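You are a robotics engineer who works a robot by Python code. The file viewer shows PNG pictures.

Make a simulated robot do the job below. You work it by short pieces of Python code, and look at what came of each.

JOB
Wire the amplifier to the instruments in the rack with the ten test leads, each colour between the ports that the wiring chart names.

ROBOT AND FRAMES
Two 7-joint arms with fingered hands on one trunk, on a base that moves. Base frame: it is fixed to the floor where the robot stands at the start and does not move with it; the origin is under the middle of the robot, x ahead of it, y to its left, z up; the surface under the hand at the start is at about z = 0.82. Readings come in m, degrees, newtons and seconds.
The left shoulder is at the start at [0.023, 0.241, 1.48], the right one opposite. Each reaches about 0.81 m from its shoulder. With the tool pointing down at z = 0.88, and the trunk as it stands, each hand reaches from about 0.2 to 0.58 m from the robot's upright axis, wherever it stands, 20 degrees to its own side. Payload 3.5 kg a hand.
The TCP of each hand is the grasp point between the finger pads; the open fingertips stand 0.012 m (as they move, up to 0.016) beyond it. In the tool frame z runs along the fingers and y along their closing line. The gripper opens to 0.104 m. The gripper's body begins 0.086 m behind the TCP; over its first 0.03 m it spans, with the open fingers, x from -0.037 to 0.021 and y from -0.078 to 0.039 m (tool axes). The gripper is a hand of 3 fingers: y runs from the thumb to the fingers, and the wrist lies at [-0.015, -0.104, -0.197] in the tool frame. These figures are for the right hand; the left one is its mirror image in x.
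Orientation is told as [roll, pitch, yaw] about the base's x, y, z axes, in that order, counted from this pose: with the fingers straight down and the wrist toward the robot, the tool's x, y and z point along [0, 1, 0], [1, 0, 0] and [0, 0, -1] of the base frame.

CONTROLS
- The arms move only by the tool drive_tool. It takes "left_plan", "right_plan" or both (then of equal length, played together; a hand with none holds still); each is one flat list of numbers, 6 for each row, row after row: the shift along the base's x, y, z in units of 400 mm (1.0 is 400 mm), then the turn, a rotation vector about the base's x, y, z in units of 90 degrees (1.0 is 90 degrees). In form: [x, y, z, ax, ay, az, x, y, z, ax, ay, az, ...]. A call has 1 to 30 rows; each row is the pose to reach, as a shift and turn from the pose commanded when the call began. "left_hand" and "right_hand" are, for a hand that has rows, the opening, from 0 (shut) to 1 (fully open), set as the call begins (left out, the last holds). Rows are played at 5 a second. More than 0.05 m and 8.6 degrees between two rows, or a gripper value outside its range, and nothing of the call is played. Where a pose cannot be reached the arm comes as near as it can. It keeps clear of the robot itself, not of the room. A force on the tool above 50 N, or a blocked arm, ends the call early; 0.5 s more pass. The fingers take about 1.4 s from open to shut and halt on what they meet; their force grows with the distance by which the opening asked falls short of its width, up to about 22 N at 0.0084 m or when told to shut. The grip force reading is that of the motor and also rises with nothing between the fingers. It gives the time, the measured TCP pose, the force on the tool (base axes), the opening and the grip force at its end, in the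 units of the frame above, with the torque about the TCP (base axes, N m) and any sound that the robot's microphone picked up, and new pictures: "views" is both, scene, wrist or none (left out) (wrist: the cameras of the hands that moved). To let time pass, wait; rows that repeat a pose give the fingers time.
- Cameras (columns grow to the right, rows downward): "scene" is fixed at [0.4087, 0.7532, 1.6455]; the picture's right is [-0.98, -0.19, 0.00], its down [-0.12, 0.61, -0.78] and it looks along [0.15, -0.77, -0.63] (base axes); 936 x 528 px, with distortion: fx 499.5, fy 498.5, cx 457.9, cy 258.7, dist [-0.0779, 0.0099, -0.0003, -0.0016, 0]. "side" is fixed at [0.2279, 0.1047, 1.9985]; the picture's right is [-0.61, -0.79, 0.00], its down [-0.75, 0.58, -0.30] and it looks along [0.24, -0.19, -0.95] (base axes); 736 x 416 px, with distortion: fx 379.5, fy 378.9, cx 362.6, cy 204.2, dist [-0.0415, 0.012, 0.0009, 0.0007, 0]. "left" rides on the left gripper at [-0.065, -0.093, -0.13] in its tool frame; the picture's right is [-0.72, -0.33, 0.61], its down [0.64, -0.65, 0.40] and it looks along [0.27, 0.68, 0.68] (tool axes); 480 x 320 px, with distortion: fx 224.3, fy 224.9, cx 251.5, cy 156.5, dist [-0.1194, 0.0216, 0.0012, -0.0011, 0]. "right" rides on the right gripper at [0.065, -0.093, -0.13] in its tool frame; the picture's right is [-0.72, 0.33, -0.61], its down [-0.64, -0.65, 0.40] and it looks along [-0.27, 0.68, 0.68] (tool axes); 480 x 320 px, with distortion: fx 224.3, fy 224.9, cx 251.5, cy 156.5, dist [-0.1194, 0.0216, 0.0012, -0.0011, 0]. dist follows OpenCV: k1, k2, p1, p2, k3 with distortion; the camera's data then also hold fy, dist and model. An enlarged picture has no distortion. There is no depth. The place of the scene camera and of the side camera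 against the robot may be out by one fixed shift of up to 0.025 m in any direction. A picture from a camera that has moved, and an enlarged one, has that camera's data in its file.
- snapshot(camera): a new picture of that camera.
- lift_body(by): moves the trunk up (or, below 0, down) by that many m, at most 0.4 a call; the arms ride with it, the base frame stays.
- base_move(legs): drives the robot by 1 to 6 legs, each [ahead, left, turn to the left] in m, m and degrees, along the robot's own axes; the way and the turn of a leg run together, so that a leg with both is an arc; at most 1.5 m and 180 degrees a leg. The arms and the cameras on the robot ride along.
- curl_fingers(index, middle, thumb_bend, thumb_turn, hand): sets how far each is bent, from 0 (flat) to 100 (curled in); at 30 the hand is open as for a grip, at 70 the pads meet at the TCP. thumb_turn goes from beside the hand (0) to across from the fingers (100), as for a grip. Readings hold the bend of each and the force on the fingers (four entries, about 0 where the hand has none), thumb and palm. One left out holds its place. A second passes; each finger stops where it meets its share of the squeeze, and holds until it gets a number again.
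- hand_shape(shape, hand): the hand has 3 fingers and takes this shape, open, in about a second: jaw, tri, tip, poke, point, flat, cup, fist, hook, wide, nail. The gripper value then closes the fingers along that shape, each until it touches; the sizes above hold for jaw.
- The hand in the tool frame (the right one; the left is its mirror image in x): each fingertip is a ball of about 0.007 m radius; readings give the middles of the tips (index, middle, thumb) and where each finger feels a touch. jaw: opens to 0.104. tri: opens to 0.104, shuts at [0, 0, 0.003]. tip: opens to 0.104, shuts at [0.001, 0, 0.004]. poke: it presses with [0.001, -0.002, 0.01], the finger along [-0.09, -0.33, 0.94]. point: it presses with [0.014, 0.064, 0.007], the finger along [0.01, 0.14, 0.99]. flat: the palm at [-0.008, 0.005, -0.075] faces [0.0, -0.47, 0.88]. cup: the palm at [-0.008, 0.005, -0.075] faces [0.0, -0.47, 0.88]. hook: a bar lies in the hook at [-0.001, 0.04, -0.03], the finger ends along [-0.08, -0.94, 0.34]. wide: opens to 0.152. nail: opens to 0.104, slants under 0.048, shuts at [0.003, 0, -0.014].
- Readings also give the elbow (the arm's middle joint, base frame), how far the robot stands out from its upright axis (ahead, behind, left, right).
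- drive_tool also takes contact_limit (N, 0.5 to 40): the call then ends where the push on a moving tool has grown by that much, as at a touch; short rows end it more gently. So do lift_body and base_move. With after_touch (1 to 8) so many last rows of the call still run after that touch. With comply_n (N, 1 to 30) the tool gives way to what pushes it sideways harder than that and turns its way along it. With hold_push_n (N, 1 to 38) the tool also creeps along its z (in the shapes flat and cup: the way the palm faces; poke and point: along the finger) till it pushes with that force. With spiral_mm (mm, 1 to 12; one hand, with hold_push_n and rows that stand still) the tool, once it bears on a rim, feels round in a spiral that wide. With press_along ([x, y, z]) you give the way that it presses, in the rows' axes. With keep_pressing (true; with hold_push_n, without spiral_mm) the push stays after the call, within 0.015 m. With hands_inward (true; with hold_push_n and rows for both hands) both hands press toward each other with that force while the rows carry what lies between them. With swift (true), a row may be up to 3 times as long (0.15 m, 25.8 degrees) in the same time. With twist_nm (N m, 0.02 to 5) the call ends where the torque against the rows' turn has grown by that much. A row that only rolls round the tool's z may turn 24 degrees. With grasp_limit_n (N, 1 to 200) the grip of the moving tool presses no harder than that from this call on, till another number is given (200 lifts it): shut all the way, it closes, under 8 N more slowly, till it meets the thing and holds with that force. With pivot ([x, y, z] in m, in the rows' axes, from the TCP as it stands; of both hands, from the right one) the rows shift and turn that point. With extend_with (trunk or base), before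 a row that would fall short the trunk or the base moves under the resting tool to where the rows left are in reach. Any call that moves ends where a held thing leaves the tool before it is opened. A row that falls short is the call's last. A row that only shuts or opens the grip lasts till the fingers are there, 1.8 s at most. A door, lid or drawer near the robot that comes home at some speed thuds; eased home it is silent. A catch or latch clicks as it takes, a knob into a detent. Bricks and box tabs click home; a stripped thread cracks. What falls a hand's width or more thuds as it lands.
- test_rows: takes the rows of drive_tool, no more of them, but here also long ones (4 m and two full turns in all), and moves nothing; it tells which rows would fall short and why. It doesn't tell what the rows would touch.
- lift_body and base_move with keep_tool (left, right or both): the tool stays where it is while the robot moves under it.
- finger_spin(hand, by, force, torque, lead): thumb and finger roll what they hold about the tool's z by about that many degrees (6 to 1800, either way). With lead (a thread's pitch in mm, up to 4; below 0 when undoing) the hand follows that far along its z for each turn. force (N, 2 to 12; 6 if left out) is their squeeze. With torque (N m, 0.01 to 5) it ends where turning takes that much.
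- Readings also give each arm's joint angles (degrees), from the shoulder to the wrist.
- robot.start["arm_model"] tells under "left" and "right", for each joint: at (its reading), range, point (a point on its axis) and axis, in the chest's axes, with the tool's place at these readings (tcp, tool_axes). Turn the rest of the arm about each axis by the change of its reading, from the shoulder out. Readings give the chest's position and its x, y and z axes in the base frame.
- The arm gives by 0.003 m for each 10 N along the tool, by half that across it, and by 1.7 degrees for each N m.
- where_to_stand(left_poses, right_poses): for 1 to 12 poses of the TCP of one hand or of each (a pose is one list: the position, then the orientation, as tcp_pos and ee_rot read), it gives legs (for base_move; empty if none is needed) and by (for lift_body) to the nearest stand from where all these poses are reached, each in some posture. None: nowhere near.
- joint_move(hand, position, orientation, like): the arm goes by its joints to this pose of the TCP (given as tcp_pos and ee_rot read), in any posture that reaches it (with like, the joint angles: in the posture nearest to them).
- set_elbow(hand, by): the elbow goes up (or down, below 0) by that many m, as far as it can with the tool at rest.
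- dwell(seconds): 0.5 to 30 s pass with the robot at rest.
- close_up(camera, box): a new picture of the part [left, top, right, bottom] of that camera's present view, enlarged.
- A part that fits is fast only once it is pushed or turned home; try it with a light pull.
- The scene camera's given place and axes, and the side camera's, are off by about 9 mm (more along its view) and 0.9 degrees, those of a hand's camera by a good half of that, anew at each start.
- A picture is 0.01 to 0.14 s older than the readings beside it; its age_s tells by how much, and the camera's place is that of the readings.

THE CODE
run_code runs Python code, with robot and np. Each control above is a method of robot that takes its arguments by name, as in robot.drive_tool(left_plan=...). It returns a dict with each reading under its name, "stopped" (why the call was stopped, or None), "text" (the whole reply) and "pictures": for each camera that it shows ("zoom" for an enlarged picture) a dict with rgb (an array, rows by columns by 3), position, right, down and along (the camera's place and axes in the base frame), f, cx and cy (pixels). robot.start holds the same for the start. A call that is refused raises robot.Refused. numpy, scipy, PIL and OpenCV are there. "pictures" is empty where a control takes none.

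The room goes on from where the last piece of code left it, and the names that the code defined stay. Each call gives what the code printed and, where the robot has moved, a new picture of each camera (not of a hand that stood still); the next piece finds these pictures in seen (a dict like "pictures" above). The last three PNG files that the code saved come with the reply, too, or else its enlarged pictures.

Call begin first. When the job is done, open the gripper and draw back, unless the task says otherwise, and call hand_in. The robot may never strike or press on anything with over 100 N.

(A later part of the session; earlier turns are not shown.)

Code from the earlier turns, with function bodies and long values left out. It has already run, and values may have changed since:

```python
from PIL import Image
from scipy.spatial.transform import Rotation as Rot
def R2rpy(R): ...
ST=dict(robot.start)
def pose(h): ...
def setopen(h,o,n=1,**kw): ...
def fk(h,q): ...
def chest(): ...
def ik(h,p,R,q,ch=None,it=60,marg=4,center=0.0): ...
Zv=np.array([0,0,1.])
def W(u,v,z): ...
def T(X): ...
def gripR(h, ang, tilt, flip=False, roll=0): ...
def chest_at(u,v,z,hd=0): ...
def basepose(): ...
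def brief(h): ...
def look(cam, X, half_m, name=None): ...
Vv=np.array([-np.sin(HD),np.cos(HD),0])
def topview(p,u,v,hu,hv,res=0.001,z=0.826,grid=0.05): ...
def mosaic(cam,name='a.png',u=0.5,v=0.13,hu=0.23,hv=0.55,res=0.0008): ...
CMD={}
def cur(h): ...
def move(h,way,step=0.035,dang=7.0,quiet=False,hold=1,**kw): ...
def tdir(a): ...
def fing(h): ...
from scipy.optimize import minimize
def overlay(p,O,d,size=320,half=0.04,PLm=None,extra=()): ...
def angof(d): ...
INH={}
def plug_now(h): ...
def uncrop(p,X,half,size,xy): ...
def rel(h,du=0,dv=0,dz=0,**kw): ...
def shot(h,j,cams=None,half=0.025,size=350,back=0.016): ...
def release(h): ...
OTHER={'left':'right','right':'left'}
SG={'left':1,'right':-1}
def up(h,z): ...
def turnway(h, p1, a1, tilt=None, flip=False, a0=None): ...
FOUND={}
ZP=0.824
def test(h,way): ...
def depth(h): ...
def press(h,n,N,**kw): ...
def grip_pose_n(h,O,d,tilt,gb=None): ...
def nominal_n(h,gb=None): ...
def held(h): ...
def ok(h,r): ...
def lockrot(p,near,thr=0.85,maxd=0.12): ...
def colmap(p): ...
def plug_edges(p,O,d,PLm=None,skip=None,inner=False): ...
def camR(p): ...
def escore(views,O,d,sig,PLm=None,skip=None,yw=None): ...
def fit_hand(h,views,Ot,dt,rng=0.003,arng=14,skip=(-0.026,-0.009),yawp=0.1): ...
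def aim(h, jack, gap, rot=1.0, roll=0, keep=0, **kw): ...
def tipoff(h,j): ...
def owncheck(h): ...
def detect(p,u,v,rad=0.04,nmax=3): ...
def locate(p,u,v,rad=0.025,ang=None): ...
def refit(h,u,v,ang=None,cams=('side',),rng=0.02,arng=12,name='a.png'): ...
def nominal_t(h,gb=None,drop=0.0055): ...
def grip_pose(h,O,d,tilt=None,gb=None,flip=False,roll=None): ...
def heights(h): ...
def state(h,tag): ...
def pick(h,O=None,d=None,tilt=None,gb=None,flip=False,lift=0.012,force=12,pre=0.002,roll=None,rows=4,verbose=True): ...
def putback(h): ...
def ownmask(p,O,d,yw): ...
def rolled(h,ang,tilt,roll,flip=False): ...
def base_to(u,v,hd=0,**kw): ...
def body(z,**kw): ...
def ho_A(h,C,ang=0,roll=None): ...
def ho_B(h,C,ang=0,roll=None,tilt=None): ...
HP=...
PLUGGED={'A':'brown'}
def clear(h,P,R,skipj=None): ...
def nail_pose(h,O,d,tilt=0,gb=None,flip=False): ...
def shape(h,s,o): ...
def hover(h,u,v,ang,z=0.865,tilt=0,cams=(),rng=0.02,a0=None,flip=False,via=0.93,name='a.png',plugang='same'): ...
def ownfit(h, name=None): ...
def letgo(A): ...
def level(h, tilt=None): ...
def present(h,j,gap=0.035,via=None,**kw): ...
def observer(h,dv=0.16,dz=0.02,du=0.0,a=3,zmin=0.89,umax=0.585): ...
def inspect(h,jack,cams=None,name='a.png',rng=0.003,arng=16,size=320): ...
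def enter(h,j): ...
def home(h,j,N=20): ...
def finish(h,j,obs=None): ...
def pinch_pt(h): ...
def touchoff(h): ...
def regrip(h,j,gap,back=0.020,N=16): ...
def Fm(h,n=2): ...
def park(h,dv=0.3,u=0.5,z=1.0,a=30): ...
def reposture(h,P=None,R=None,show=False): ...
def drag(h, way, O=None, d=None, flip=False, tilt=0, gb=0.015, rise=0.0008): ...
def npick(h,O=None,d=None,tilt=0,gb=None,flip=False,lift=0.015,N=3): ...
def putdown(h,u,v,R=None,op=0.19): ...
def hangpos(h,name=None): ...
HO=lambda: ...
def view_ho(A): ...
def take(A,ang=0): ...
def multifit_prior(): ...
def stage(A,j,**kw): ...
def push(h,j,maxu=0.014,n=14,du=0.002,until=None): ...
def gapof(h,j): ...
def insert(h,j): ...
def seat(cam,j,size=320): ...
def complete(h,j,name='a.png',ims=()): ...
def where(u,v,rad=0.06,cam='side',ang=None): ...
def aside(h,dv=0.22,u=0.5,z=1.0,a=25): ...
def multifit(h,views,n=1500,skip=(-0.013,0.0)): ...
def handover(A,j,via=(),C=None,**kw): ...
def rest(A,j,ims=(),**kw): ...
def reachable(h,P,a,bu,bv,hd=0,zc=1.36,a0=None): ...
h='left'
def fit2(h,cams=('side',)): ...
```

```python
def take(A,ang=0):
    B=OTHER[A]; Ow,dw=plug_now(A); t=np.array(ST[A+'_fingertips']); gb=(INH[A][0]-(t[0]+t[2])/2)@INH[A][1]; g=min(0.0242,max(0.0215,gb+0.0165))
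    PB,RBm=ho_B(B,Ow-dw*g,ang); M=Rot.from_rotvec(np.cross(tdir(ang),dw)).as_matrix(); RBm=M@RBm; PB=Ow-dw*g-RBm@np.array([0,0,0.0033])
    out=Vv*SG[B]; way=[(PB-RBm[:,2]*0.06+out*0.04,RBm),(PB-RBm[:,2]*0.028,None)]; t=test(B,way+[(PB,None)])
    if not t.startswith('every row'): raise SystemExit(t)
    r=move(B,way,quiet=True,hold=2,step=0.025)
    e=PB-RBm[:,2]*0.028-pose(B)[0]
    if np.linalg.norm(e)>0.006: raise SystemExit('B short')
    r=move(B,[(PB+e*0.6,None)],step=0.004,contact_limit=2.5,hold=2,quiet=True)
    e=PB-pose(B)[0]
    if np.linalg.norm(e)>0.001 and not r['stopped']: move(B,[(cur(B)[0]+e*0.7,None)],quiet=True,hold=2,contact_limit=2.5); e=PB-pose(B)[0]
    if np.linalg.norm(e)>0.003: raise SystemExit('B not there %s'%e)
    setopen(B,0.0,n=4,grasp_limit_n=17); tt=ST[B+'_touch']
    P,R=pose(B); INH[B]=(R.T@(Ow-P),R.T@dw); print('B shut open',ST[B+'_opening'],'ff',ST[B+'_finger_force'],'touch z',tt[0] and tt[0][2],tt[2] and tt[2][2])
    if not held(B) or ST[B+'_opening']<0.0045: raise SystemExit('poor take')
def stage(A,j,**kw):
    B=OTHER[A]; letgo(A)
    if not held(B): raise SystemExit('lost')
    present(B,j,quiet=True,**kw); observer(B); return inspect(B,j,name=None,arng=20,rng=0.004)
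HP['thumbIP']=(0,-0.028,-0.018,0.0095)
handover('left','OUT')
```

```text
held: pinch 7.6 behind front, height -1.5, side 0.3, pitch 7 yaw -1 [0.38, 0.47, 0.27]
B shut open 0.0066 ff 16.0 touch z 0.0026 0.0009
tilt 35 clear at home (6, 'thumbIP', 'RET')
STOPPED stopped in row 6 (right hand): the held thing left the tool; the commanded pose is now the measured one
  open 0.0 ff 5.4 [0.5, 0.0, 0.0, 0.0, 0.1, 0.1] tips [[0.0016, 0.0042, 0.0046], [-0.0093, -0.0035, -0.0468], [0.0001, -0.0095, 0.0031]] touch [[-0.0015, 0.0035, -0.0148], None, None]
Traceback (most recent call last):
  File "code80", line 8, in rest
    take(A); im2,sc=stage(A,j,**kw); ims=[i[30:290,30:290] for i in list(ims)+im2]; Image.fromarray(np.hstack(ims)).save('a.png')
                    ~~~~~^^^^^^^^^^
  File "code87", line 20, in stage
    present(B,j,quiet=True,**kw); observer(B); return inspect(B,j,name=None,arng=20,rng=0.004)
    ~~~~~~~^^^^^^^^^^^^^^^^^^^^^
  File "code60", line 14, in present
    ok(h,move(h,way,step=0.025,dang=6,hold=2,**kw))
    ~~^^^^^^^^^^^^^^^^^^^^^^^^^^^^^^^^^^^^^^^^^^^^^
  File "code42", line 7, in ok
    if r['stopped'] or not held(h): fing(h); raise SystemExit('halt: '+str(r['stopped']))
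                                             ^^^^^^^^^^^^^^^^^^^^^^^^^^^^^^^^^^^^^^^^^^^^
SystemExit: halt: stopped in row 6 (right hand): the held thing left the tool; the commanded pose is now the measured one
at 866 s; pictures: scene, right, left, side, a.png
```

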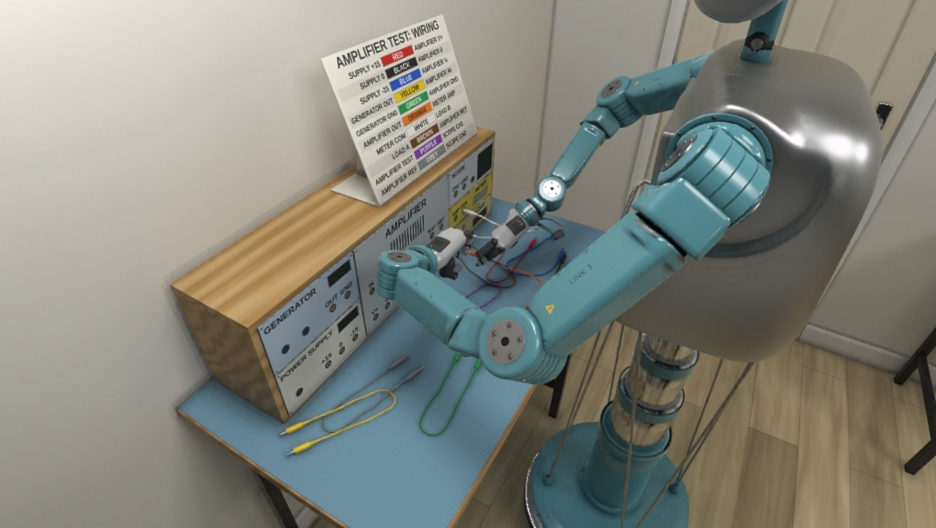

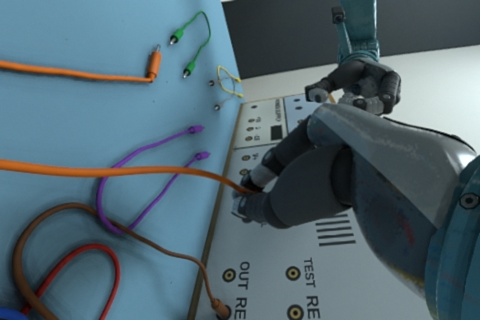

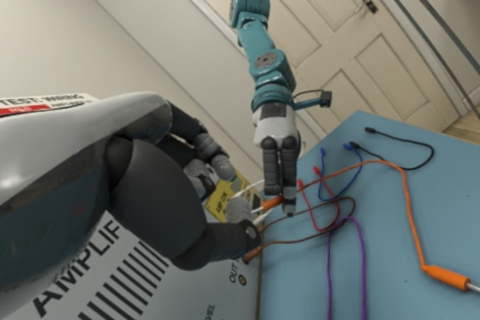

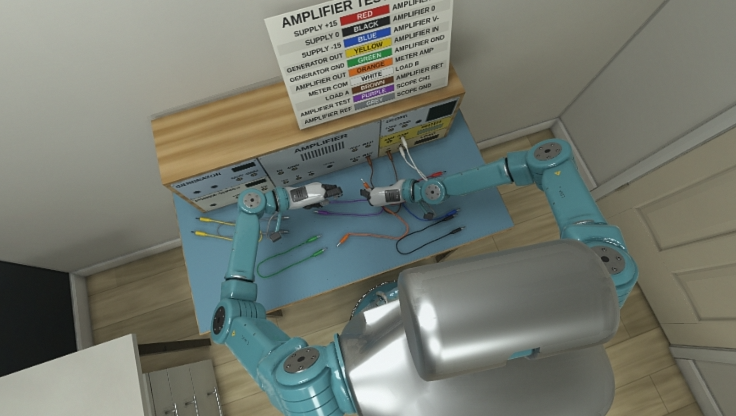

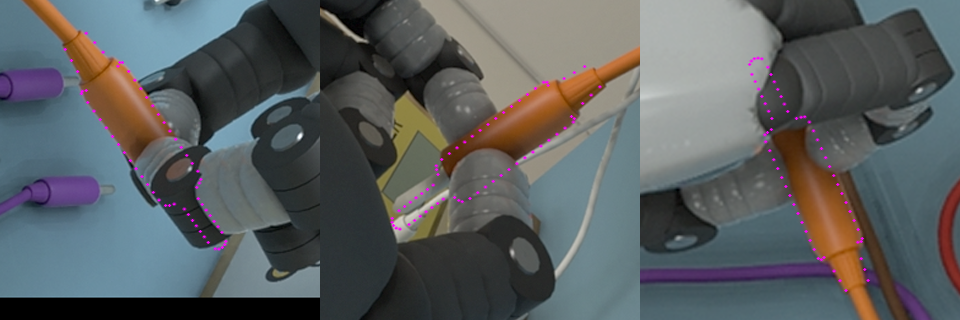

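```python
h='right'; print(brief(h)); CMD.pop(h,None)
move('left',[(W(0.5,0.3,0.98),gripR('left',30,5))],quiet=True)
R=cur(h)[1]; print(clear(h,W(0.56,0.075,0.832),R))
move(h,[(W(0.56,0.075,0.87),gripR(h,5,25))],step=0.008,dang=2.5,quiet=True)
a=look('left',pose(h)[0],0.04)
move(h,[(W(0.56,0.075,0.828),None)],step=0.003,contact_limit=2,quiet=True); state(h,'down')
setopen(h,0.2,n=3,grasp_limit_n=12); rel(h,-0.01,0,0.07,step=0.012,quiet=True)
aside(h,0.2)
Image.fromarray(np.hstack([a['rgb'],topview(look('side',W(0.5,0.08,ZP),0.15),0.49,0.08,0.16,0.18,0.001)[:320]])).save('a.png')
```

```text
right uvz [0.526  0.0397 0.9157] F [-0.5 -0.3 -0.5] open 0.0 ff 5.4 q [  62   29 -112   90  128   16 -102]
(12, 'cam', 'table')
down z 0.8337 Fz 2.3 tips above table [10.1 13.9] depth 10.3 open 0.0 ff 9.6 4.5 0.1 touch [0.0097, -0.0039, 0.0042] None
SHORT , 5 at its end (1 is at the shoulder); short by 0.021 m and 3.0 degrees)
right joints allow a turn about the tool's z of: [0.0, -200.0]
trunk travel left (down, up): [-0.456, 0.298]
robot x, y, heading: [0.089, 0.0071, -18.6]
stands out: [0.461, 0.24, 0.567, 0.424]
chest position: [0.104, 0.0009, 1.3603]
chest axes: [[0.9464, -0.3207, -0.0374], [0.3209, 0.9471, -0.0006], [0.0357, -0.0114, 0.9993]]
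at 881 s; pictures: scene, right, left, side, a.png
```

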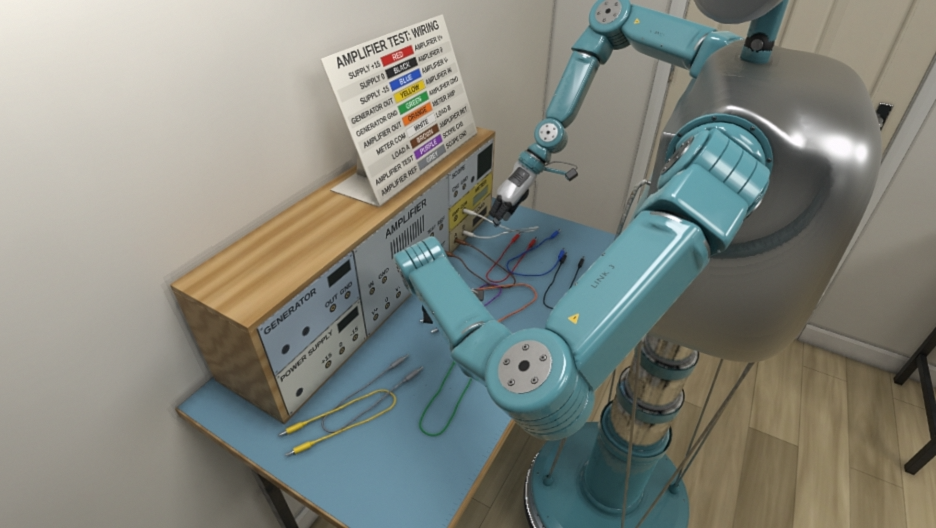

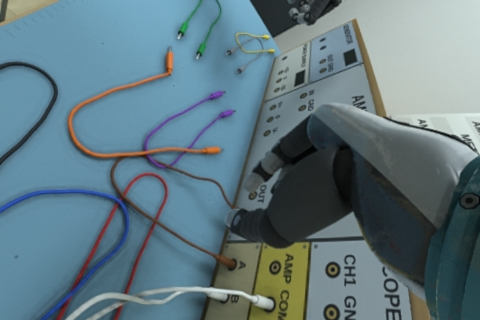

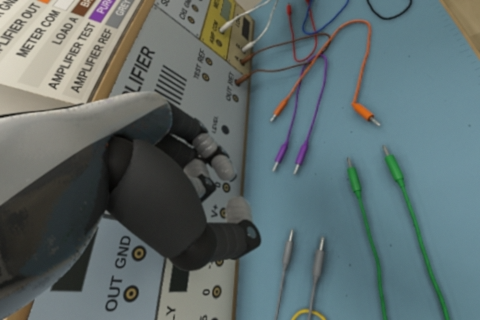

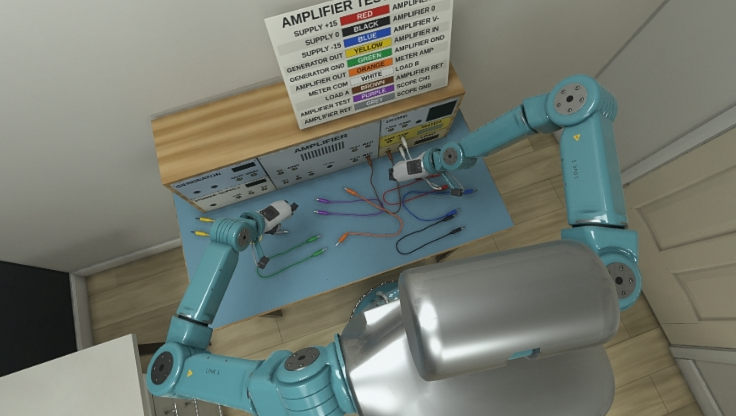

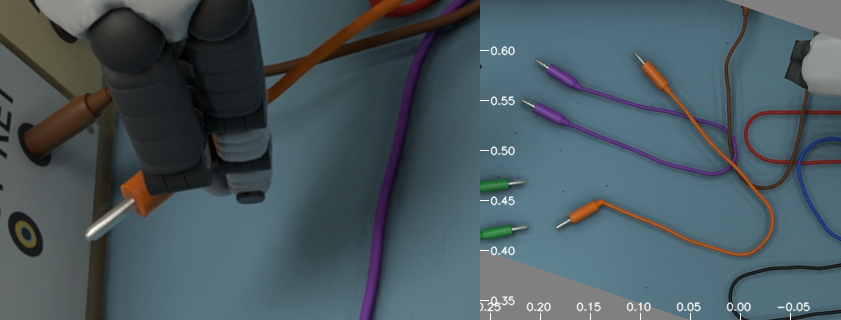

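```python
import inspect as _insp
def take(A,ang=0,dep=0.0039):
    B=OTHER[A]; Ow,dw=plug_now(A); t=np.array(ST[A+'_fingertips']); gb=(INH[A][0]-(t[0]+t[2])/2)@INH[A][1]; g=min(0.0242,max(0.0215,gb+0.0165))
    PB,RBm=ho_B(B,Ow-dw*g,ang); M=Rot.from_rotvec(np.cross(tdir(ang),dw)).as_matrix(); RBm=M@RBm; PB=Ow-dw*g-RBm@np.array([0,0,dep])
    out=Vv*SG[B]; way=[(PB-RBm[:,2]*0.06+out*0.04,RBm),(PB-RBm[:,2]*0.028,None)]; t=test(B,way+[(PB,None)])
    if not t.startswith('every row'): raise SystemExit(t)
    r=move(B,way,quiet=True,hold=2,step=0.025)
    e=PB-RBm[:,2]*0.028-pose(B)[0]
    if np.linalg.norm(e)>0.006: raise SystemExit('B short')
    r=move(B,[(PB+e*0.6,None)],step=0.004,contact_limit=2.5,hold=2,quiet=True)
    e=PB-pose(B)[0]
    if np.linalg.norm(e)>0.001 and not r['stopped']: move(B,[(cur(B)[0]+e*0.7,None)],quiet=True,hold=2,contact_limit=2.5); e=PB-pose(B)[0]
    if np.linalg.norm(e)>0.003: raise SystemExit('B not there %s'%e)
    for k in range(3):
        setopen(B,0.0,n=4,grasp_limit_n=17); tt=ST[B+'_touch']
        print('B shut open',ST[B+'_opening'],'ff',ST[B+'_finger_force'],'touch',tt[0],tt[2],'A holds',held(A))
        if not held(B) or ST[B+'_opening']<0.0045 or tt[0] is None or tt[2] is None: raise SystemExit('poor take')
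        mz=(tt[0][2]+tt[2][2])/2
        if 0.0028<=mz<=0.0047: break
        if k==2 or not held(A): raise SystemExit('pinch depth off')
        setopen(B,0.19,n=2); dz=float(np.clip((mz-0.0036)*0.8,-0.002,0.002))
        move(B,[(cur(B)[0]+RBm[:,2]*dz,None)],quiet=True,hold=2,step=0.002)
    P,R=pose(B); INH[B]=(R.T@(Ow-P),R.T@dw)
print(brief('right')); print(brief('left')); print(basepose())
P,R=pose('right'); print(T(P),R2rpy(R))
r=move('right',[(W(0.46,-0.12,1.02),None)])
```

```text
right uvz [ 0.5224 -0.0546  0.9743] F [ 0.  -0.1  0. ] open 0.0237 ff 0.1 q [ 103   25 -147  106  164   13  -89]
left uvz [0.4982 0.3002 0.9818] F [-0.3  0.3 -0.5] open 0.0193 ff 0.0 q [ 28  60 -44 107  74 -50 -32]
[0.0816 0.0363 0.8349]
[ 0.5224 -0.0546  0.9743] [-16.9  -1.6  59.9]
SHORT  5 at its end (1 is at the shoulder); short by 0.012 m and 1.0 degrees)
right joints allow a turn about the tool's z of: [10.0, -220.0]
trunk travel left (down, up): [-0.456, 0.298]
robot x, y, heading: [0.0889, 0.007, -18.6]
stands out: [0.455, 0.24, 0.567, 0.445]
chest position: [0.1031, 0.0008, 1.3606]
chest axes: [[0.9464, -0.3208, -0.0373], [0.321, 0.9471, -0.0001], [0.0354, -0.0119, 0.9993]]
right uvz [ 0.5095 -0.0691  0.9835] F [-0.  -0.2  0.1] open 0.0237 ff 0.1 q [ 104   29 -148  110  162   15  -89] err [ 49.5  50.9 -36.5] 0.9
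at 882 s; pictures: scene, right, side
```

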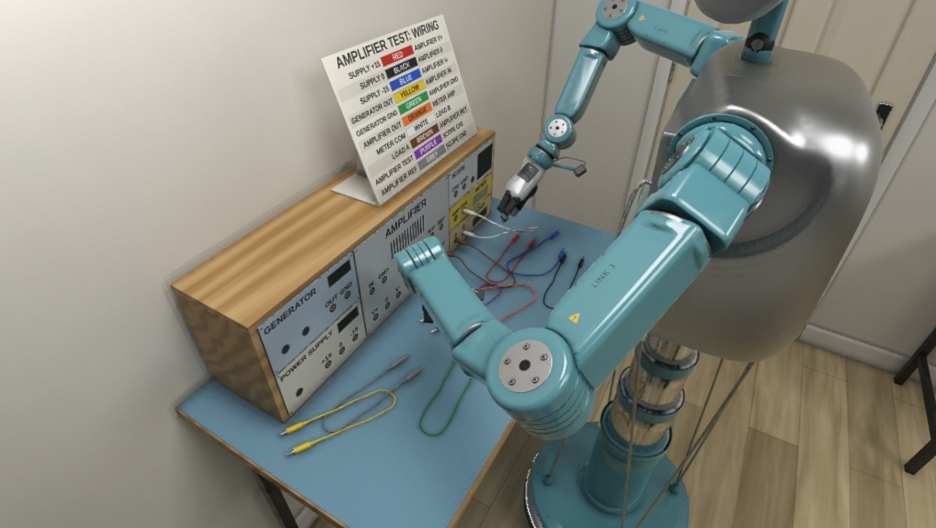

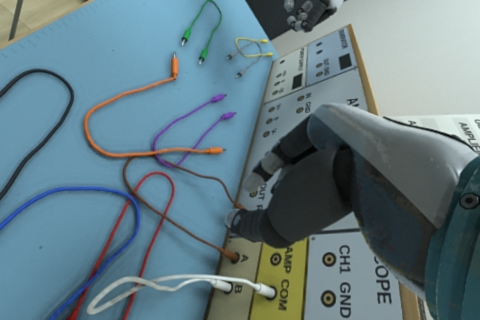

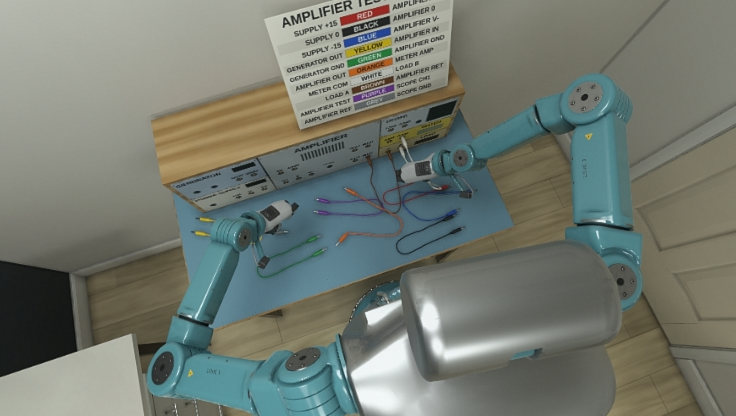

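```python
h='right'
q0=np.array(ST[h+'_joint angles']); cp,cR=chest()
print([ (j['range']) for j in robot.start['arm_model']['right']['joints']] if 'joints' in robot.start['arm_model']['right'] else robot.start['arm_model']['right'])
for (u,v,z,a) in [(0.45,-0.2,1.05,-25),(0.42,-0.2,1.1,0),(0.42,-0.15,1.1,-40)]:
    P=W(u,v,z); R=gripR(h,a,10)
    q1,e,_=ik(h,P,R,[15,35,-15,115,45,-70,-30]); print((u,v,z,a),q1.round(),e)
    for s in np.linspace(0,1,9):
        p,Q,pts,_=fk(h,q0+(q1-q0)*s); print('  ',T(cR@p+cp).round(3),clear(h,cR@p+cp,cR@Q))
```

```text
{'at': [23.21, 19.23, -7.4, 124.73, 17.3, -106.67, 17.47], 'range': [[-66.0, 170.0], [-23.0, 147.0], [-147.0, 147.0], [2.0, 144.0], [-164.0, 164.0], [-115.0, 115.0], [-172.0, 172.0]], 'point': [[0.02, -0.1735, 0.0], [0.02, -0.2405, 0.0], [0.0537, -0.2703, -0.0785], [0.1589, -0.3364, -0.2516], [0.2319, -0.3165, -0.1965], [0.3362, -0.2621, -0.0482], [0.3697, -0.2621, -0.0919]], 'axis': [[0.0, -1.0, 0.0], [-0.9191, 0.0, -0.3941], [0.3721, -0.3294, -0.8678], [-0.0104, -0.9363, 0.351], [0.5508, 0.2876, 0.7835], [0.2383, -0.9539, 0.1826], [0.6083, 0.0, -0.7937]], 'slides': [False, False, False, False, False, False, False], 'tcp': [0.4423, -0.247, -0.2446], 'tool_axes': [[0.0, 1.0, 0.0], [1.0, 0.0, 0.0082], [0.0082, 0.0, -1.0]]}
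(0.45, -0.2, 1.05, -25) [  5.  46.  -7. 129.  62. -77. -32.] 2.411115484672581e-06
   [ 0.51  -0.07   0.982] (123, 'idxtip', 'COM')
   [0.427 0.037 1.008] (189, 'wrist', 'rack')
   [0.37  0.094 1.057] (207, 'wrist', 'rack')
   [0.345 0.112 1.102] (218, 'wrist', 'rack')
   [0.349 0.101 1.126] (222, 'wrist', 'rack')
   [0.375 0.066 1.125] (223, 'wrist', 'rack')
   [0.411 0.007 1.105] (226, 'wrist', 'rack')
   [ 0.442 -0.083  1.075] (193, 'midPIP', 'rack')
   [ 0.45 -0.2   1.05] (170, 'midPIP', 'rack')
(0.42, -0.2, 1.1, 0) [ 13.  54.  -7. 129.  86. -84. -50.] 9.508929083780626e-05
   [ 0.51  -0.07   0.982] (123, 'idxtip', 'COM')
   [0.434 0.031 1.013] (187, 'wrist', 'rack')
   [0.383 0.083 1.066] (201, 'wrist', 'rack')
   [0.359 0.095 1.115] (210, 'wrist', 'rack')
   [0.358 0.077 1.144] (216, 'wrist', 'rack')
   [0.372 0.038 1.15 ] (222, 'wrist', 'rack')
   [ 0.394 -0.022  1.137] (232, 'wrist', 'rack')
   [ 0.414 -0.101  1.116] (235, 'thumbIP', 'rack')
   [ 0.42 -0.2   1.1 ] (222, 'midPIP', 'rack')
(0.42, -0.15, 1.1, -40) [ 15.  37. -14. 140.  48. -94.  -6.] 0.02208494779461532
   [ 0.51  -0.07   0.982] (123, 'idxtip', 'COM')
   [0.407 0.041 1.011] (196, 'wrist', 'rack')
   [0.328 0.094 1.062] (223, 'wrist', 'rack')
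   [0.286 0.109 1.107] (245, 'wrist', 'rack')
   [0.283 0.102 1.13 ] (261, 'wrist', 'rack')
   [0.312 0.079 1.135] (271, 'wrist', 'rack')
   [0.362 0.034 1.126] (279, 'wrist', 'rack')
   [ 0.413 -0.043  1.111] (224, 'midPIP', 'rack')
   [ 0.438 -0.151  1.095] (178, 'midPIP', 'rack')
at 882 s; pictures: none, as the robot has not moved
```

```python
reposture('right',W(0.46,-0.21,1.04),gripR('right',-25,10))
print(brief('right'))
im=mosaic('side',v=.12,hv=.52,u=.49,hu=.21)
```

```text
reposture [  5.  46.  -7. 125.  63. -75. -35.] worst (122, 'tcp', 'table')
right uvz [ 0.4596 -0.2095  1.04  ] F [ 0.7 -0.1  0.2] open 0.0238 ff 0.1 q [  5  48  -8 125  64 -74 -35] None
right uvz [ 0.4596 -0.2095  1.04  ] F [ 0.7 -0.1  0.2] open 0.0238 ff 0.1 q [  5  48  -8 125  64 -74 -35]
at 886 s; pictures: scene, right, side, a.png
```

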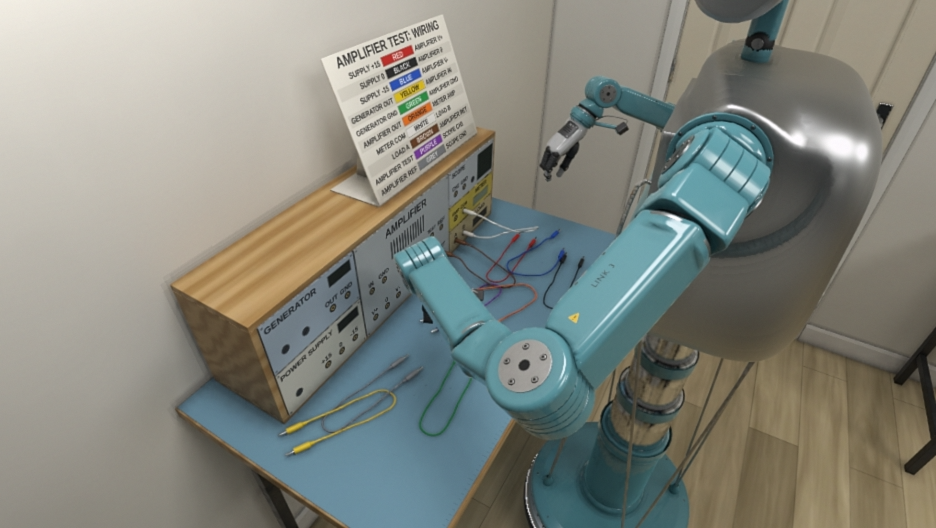

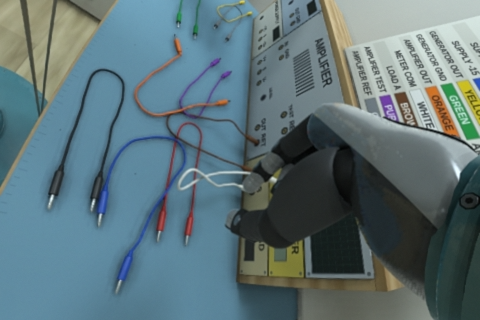

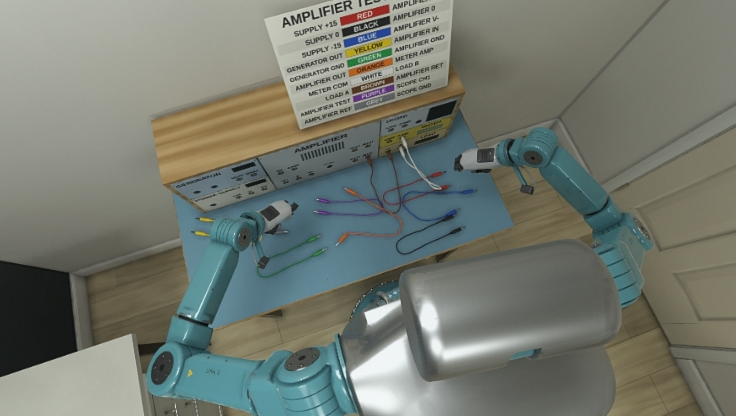

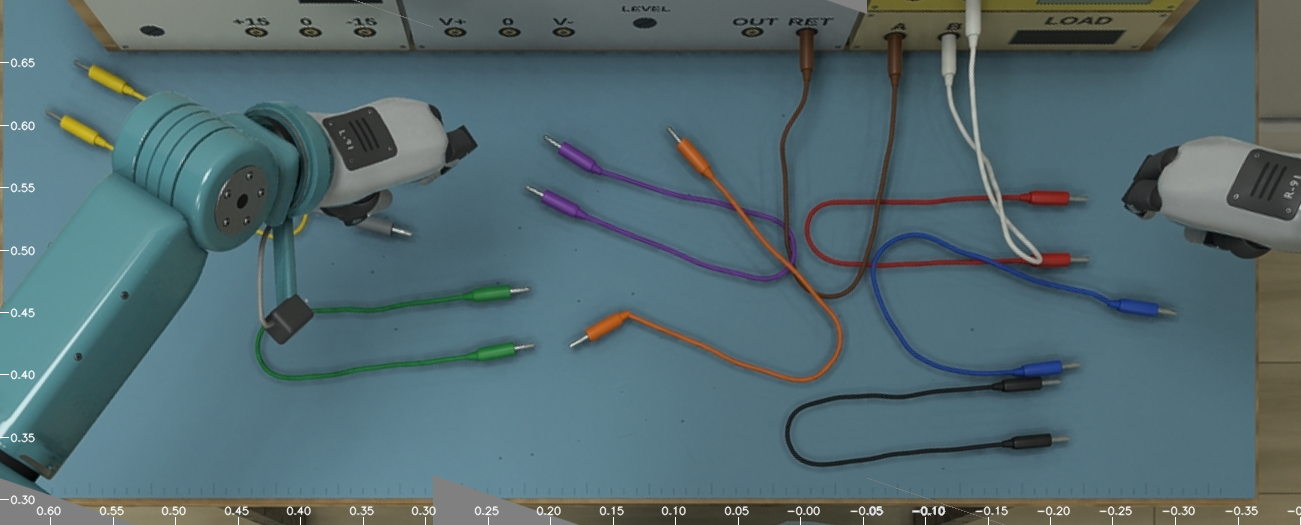

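```python
COL='orange'
shape('left','nail',0.17)
u,v,a,s=where(0.575,0.088,0.03,'side',35)
s=hover('left',u,v,a,z=.895,tilt=0,rng=.02)
print(s, T(FOUND['left'][0]), angof(FOUND['left'][1]))
```

```text
seen at [0.575 0.085] ang 41 score 0.57
left uvz [0.5713 0.0848 0.8959] F [1.  1.3 0.5] open 0.0193 ff 0.0 q [ 38  17 -54  75  43 -50  -9] err [-3.8 -0.5  0.9] 0.2
plug front [0.5859 0.0959 0.824 ] centre [0.575 0.086] ang 41.7 score 0.60
0.6048681704231099 [0.5859 0.0959 0.824 ] (np.float64(41.69323203657147), np.float64(0.0))
at 889 s; pictures: scene, left, side, a.png
```

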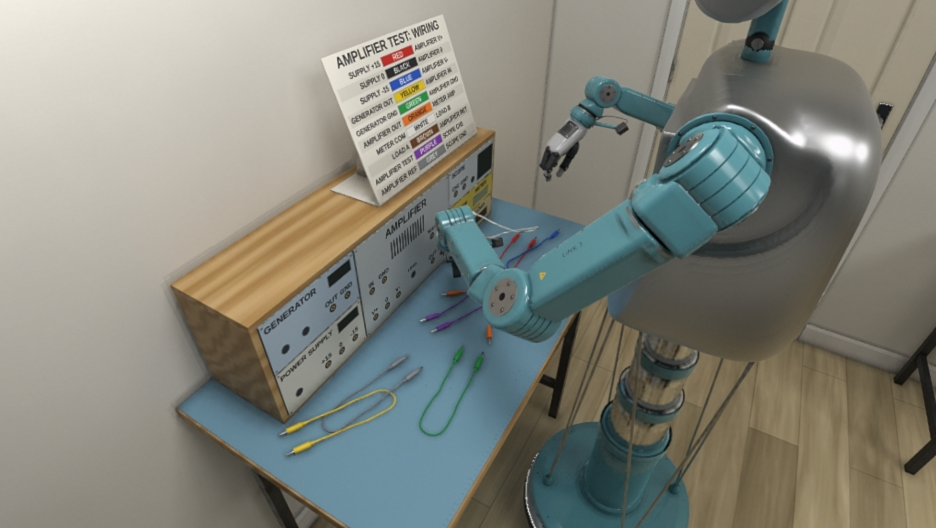

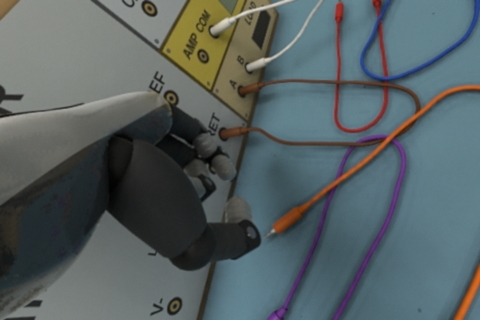

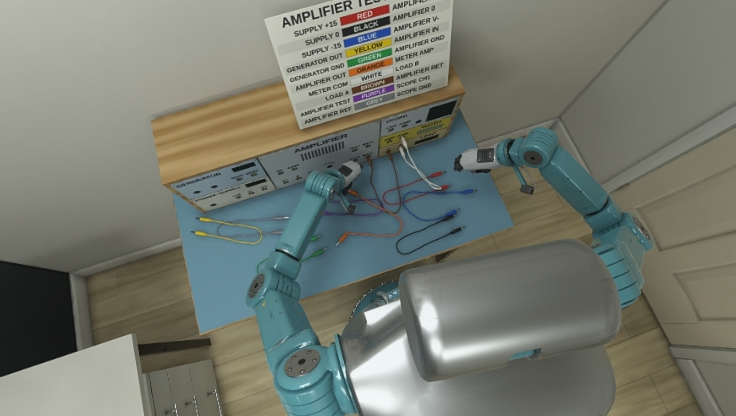

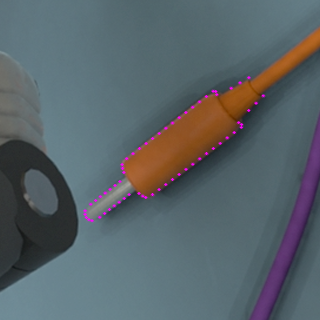

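```python
print(npick('left'))
if held('left'): print(ownfit('left','a.png'))
```

```text
picked z 0.8261 Fz 0.8 tips above table [20.2 22.4] depth 0.0 open 0.0051 ff 22.1 19.7 17.8 touch [-0.0024, 0.0051, -0.0122] [-0.0026, -0.0058, -0.0137]
True
own fit: pinch 6.1 mm behind front, height -2.2, pitch 5.6, score 0.41
(array([[[ 33,  39,  41],
        [ 34,  40,  43],
        [ 36,  41,  44],
        ...,
        [129, 160, 168],
        [127, 158, 167],
        [128, 158, 168]],

       [[ 34,  40,  41],
        [ 37,  40,  43],
        [ 40,  43,  46],
        ...,
        [128, 158, 167],
        [128, 158, 167],
        [126, 157, 166]],

       [[ 37,  41,  44],
        [ 39,  43,  46],
        [ 40,  43,  46],
        ...,
        [126, 157, 166],
        [127, 158, 167],
        [127, 159, 168]],

       ...,

       [[ 52,  58,  59],
        [ 49,  56,  57],
        [ 51,  57,  59],
        ...,
        [ 83, 104, 111],
        [ 85, 105, 112],
        [ 83, 104, 112]],

       [[ 51,  57,  58],
        [ 51,  57,  58],
        [ 51,  56,  58],
        ...,
        [ 83, 104, 111],
        [ 85, 104, 112],
        [ 83, 104, 112]],

       [[ 51,  57,  58],
        [ 51,  57,  58],
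        [ 51,  56,  58],
        ...,
        [ 83, 103, 111],
        [ 85, 105, 112],
        [ 86, 105, 113]]], shape=(320, 320, 3), dtype=uint8), np.float64(0.4103903087017605))
at 900 s; pictures: scene, left, side, a.png
```

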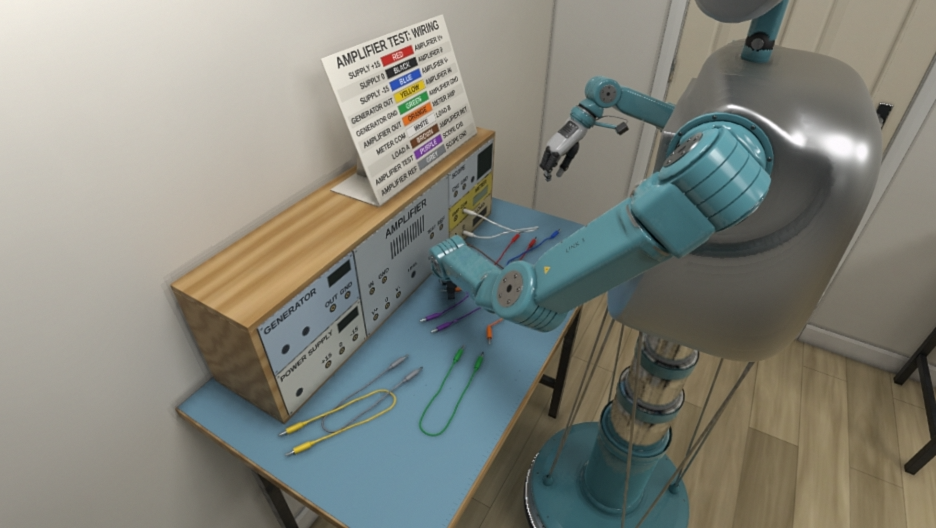

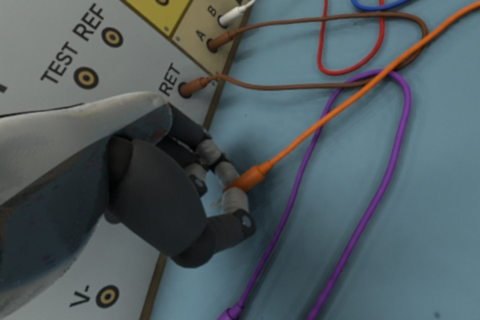

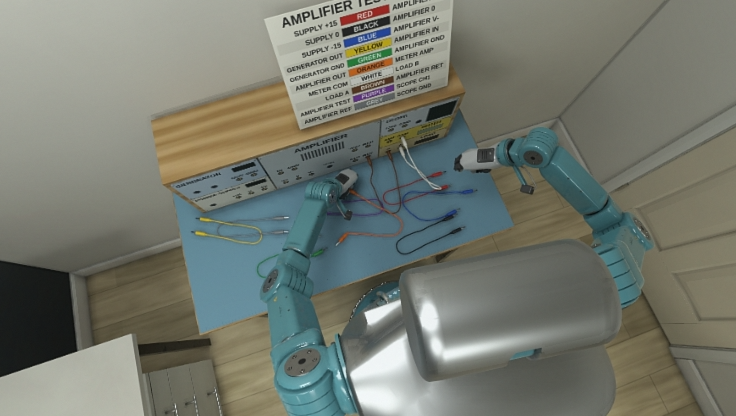

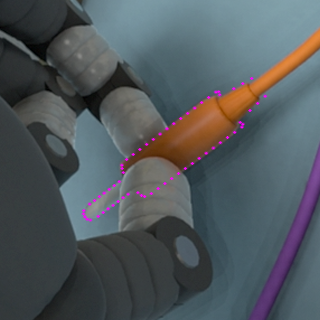

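```python
print(handover('left','OUT',via=[(W(0.56,0.08,0.90),None)]))
print(brief('right'))
```

```text
held: pinch 6.0 behind front, height -2.3, side 0.9, pitch 5 yaw 5 [0.31, 0.54, 0.32]
B shut open 0.0065 ff 9.6 touch [0.0007, 0.0025, 0.005] [-0.0007, -0.0072, 0.0032] A holds True
tilt 35 clear at home (9, 'thumbIP', 'RET')
fit [np.float64(0.56), np.float64(0.38)] dx [ 3.1  0.6 -2.3 -5.3 -1.   0. ] yaw/pitch [-10.4  -2. ] tip-port [-32.1  -8.7  -3.6]
before port [-1.7 -0.6 -0.2]
entered [ 5.9 -0.7 -0.1] F [-1.4  1.2  0.5]
  push (u/F/Fz) -37/3/-0 -36/8/-1 False open 0.0034 touch 0.6
False
right uvz [0.6199 0.0429 0.8676] F [-7.9 -0.2 -0.6] open 0.0034 ff 4.6 q [  36    5  -45   53   66  -38 -103]
at 934 s; pictures: scene, right, left, side, a.png, b.png
```

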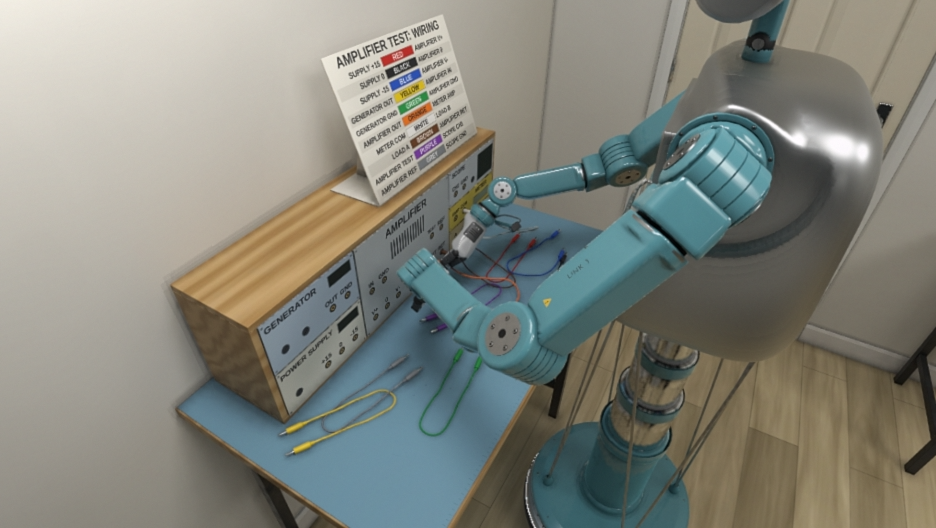

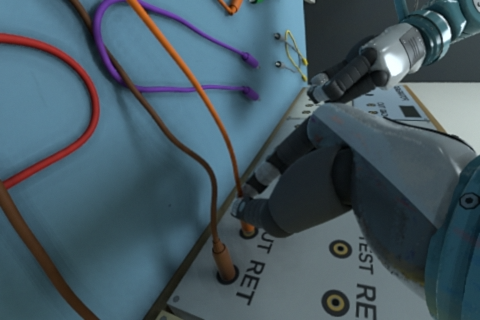

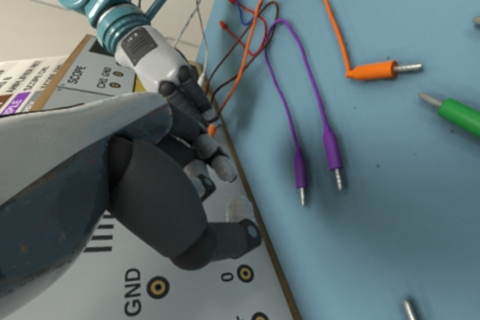

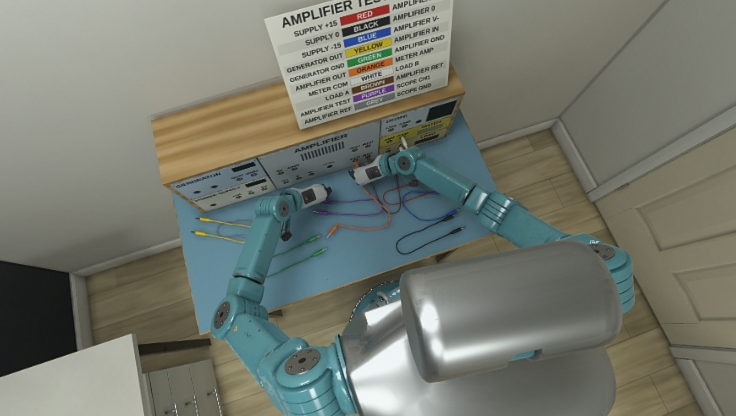

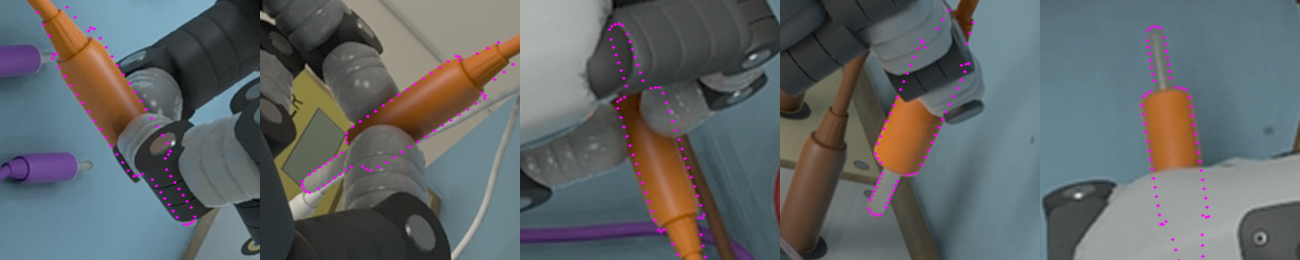

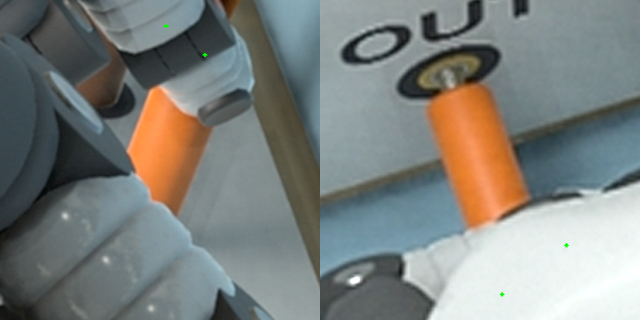

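```python
h='right'; j='OUT'
g=gapof(h,j); print('gap',g); fing(h)
rel(h,-0.003,quiet=True)
regrip(h,j,g,back=0.021,N=20)
res=push(h,j,maxu=0.012)
if res=='snap':
    release(h); PLUGGED[j]=COL; Image.fromarray(seat('left',j)).save('a.png')
else: Image.fromarray(np.hstack(shot(h,j,['left','side']))).save('a.png')
```

```text
gap 0.0055000000000000005
  open 0.0034 ff 4.6 [7.4, 0.1, 0.0, 0.1, 3.4, 0.1] tips [[0.0024, 0.0038, 0.003], [-0.0094, -0.0033, -0.0523], [-0.0002, -0.0084, 0.0017]] touch [[0.0002, 0.0017, 0.003], None, [0.0002, -0.0038, 0.0034]]
regrip off [ 0.2 -0.1  0.4] touch 1.4 F [ 1.1 -1.   0.3] open 0.0076
heard snap
  push (u/F/Fz) -25/4/0 -24/8/0 -24/11/-0 -20/8/0 snap open 0.0076 touch 1.4
gap OUT left 10.8 mm score 0.26
at 948 s; pictures: scene, right, side, a.png
```

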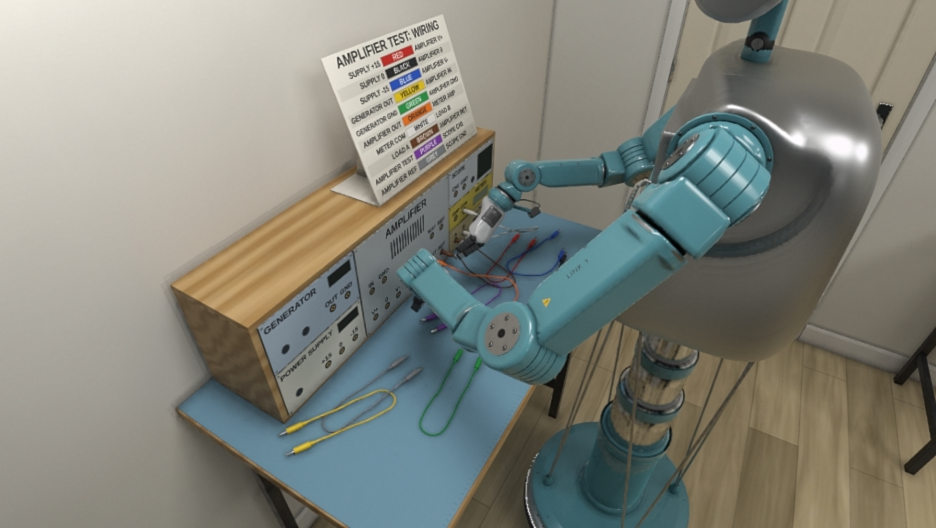

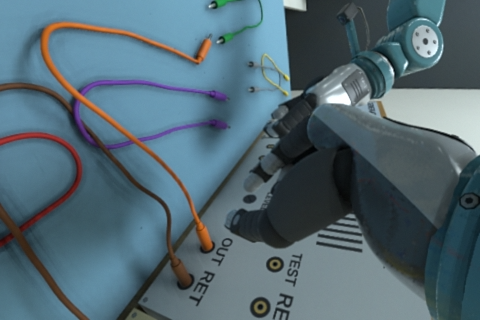

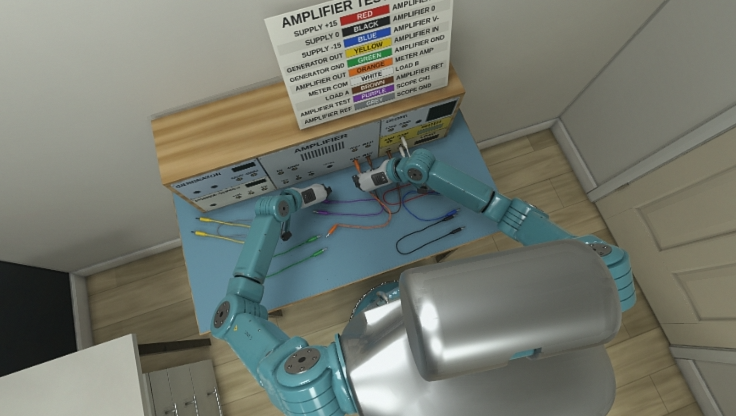

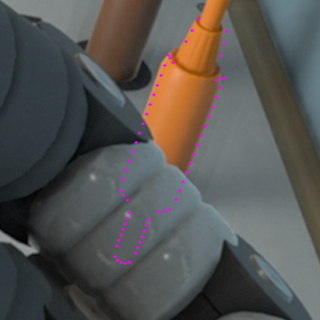

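```python
im0=seat('right','OUT')
def insert(h,j):
    if not enter(h,j): return False
    setopen(h,0.0,n=1,grasp_limit_n=17)
    res=push(h,j,until=lambda F: tipoff(h,j)[0]>0.0115 and F[0]<-4 or F[0]<-8)
    if res=='snap': return True
    thin=ST[h+'_opening']<0.0045
    if res=='until' or (thin and tipoff(h,j)[0]>0.010):
        t=touchoff(h)
        if thin or t is None or abs(t-0.4)>1.3:
            g=float(np.clip(0.017-tipoff(h,j)[0]+0.001,0.003,0.009)); f=T(ST[h+'_force'])[0]; rel(h,f*0.0005,quiet=True); regrip(h,j,g,back=0.0215,N=20)
        else: setopen(h,0.0,n=1,grasp_limit_n=20)
        res=push(h,j,maxu=0.012)
    return res=='snap'
def complete(h,j,name='a.png',ims=()):
    ims=list(ims)
    if insert(h,j):
        release(h); PLUGGED[j]=COL; ims+=[seat(h,j)]; done=True
    else: ims+=shot(h,j,[OTHER[h],'side'],size=320); done=False
    Image.fromarray(np.hstack(ims)).save(name); return done
aside('right',0.22,0.48,1.02,25); reposture('right')
shape('left','nail',0.17)
u,v,a,s=where(0.437,0.155,0.03,'side',120)
s=hover('left',u,v,a,z=.895,tilt=0,rng=.02,a0=5)
Image.fromarray(im0).save('b.png')
```

```text
gap OUT right 1.0 mm score 0.45
reposture [ 10.  41. -14. 121.  58. -75. -35.] worst (136, 'midPIP', 'rack')
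right uvz [ 0.4803 -0.1835  1.0206] F [-0.3 -0.   0.9] open 0.0218 ff 0.1 q [ 10  41 -14 120  58 -75 -35] None
seen at [0.462 0.147] ang 156 score 0.03
left uvz [0.4612 0.1469 0.8954] F [ 0.6 -0.3  0.8] open 0.0179 ff 0.2 q [  15   -2  -44   89  -30 -110  100] err [-0.9  0.4  0.4] 0.5
plug front [0.4831 0.1447 0.824 ] centre [0.477 0.131] ang 64.1 score 0.31
at 958 s; pictures: scene, right, left, side, a.png, b.png
```

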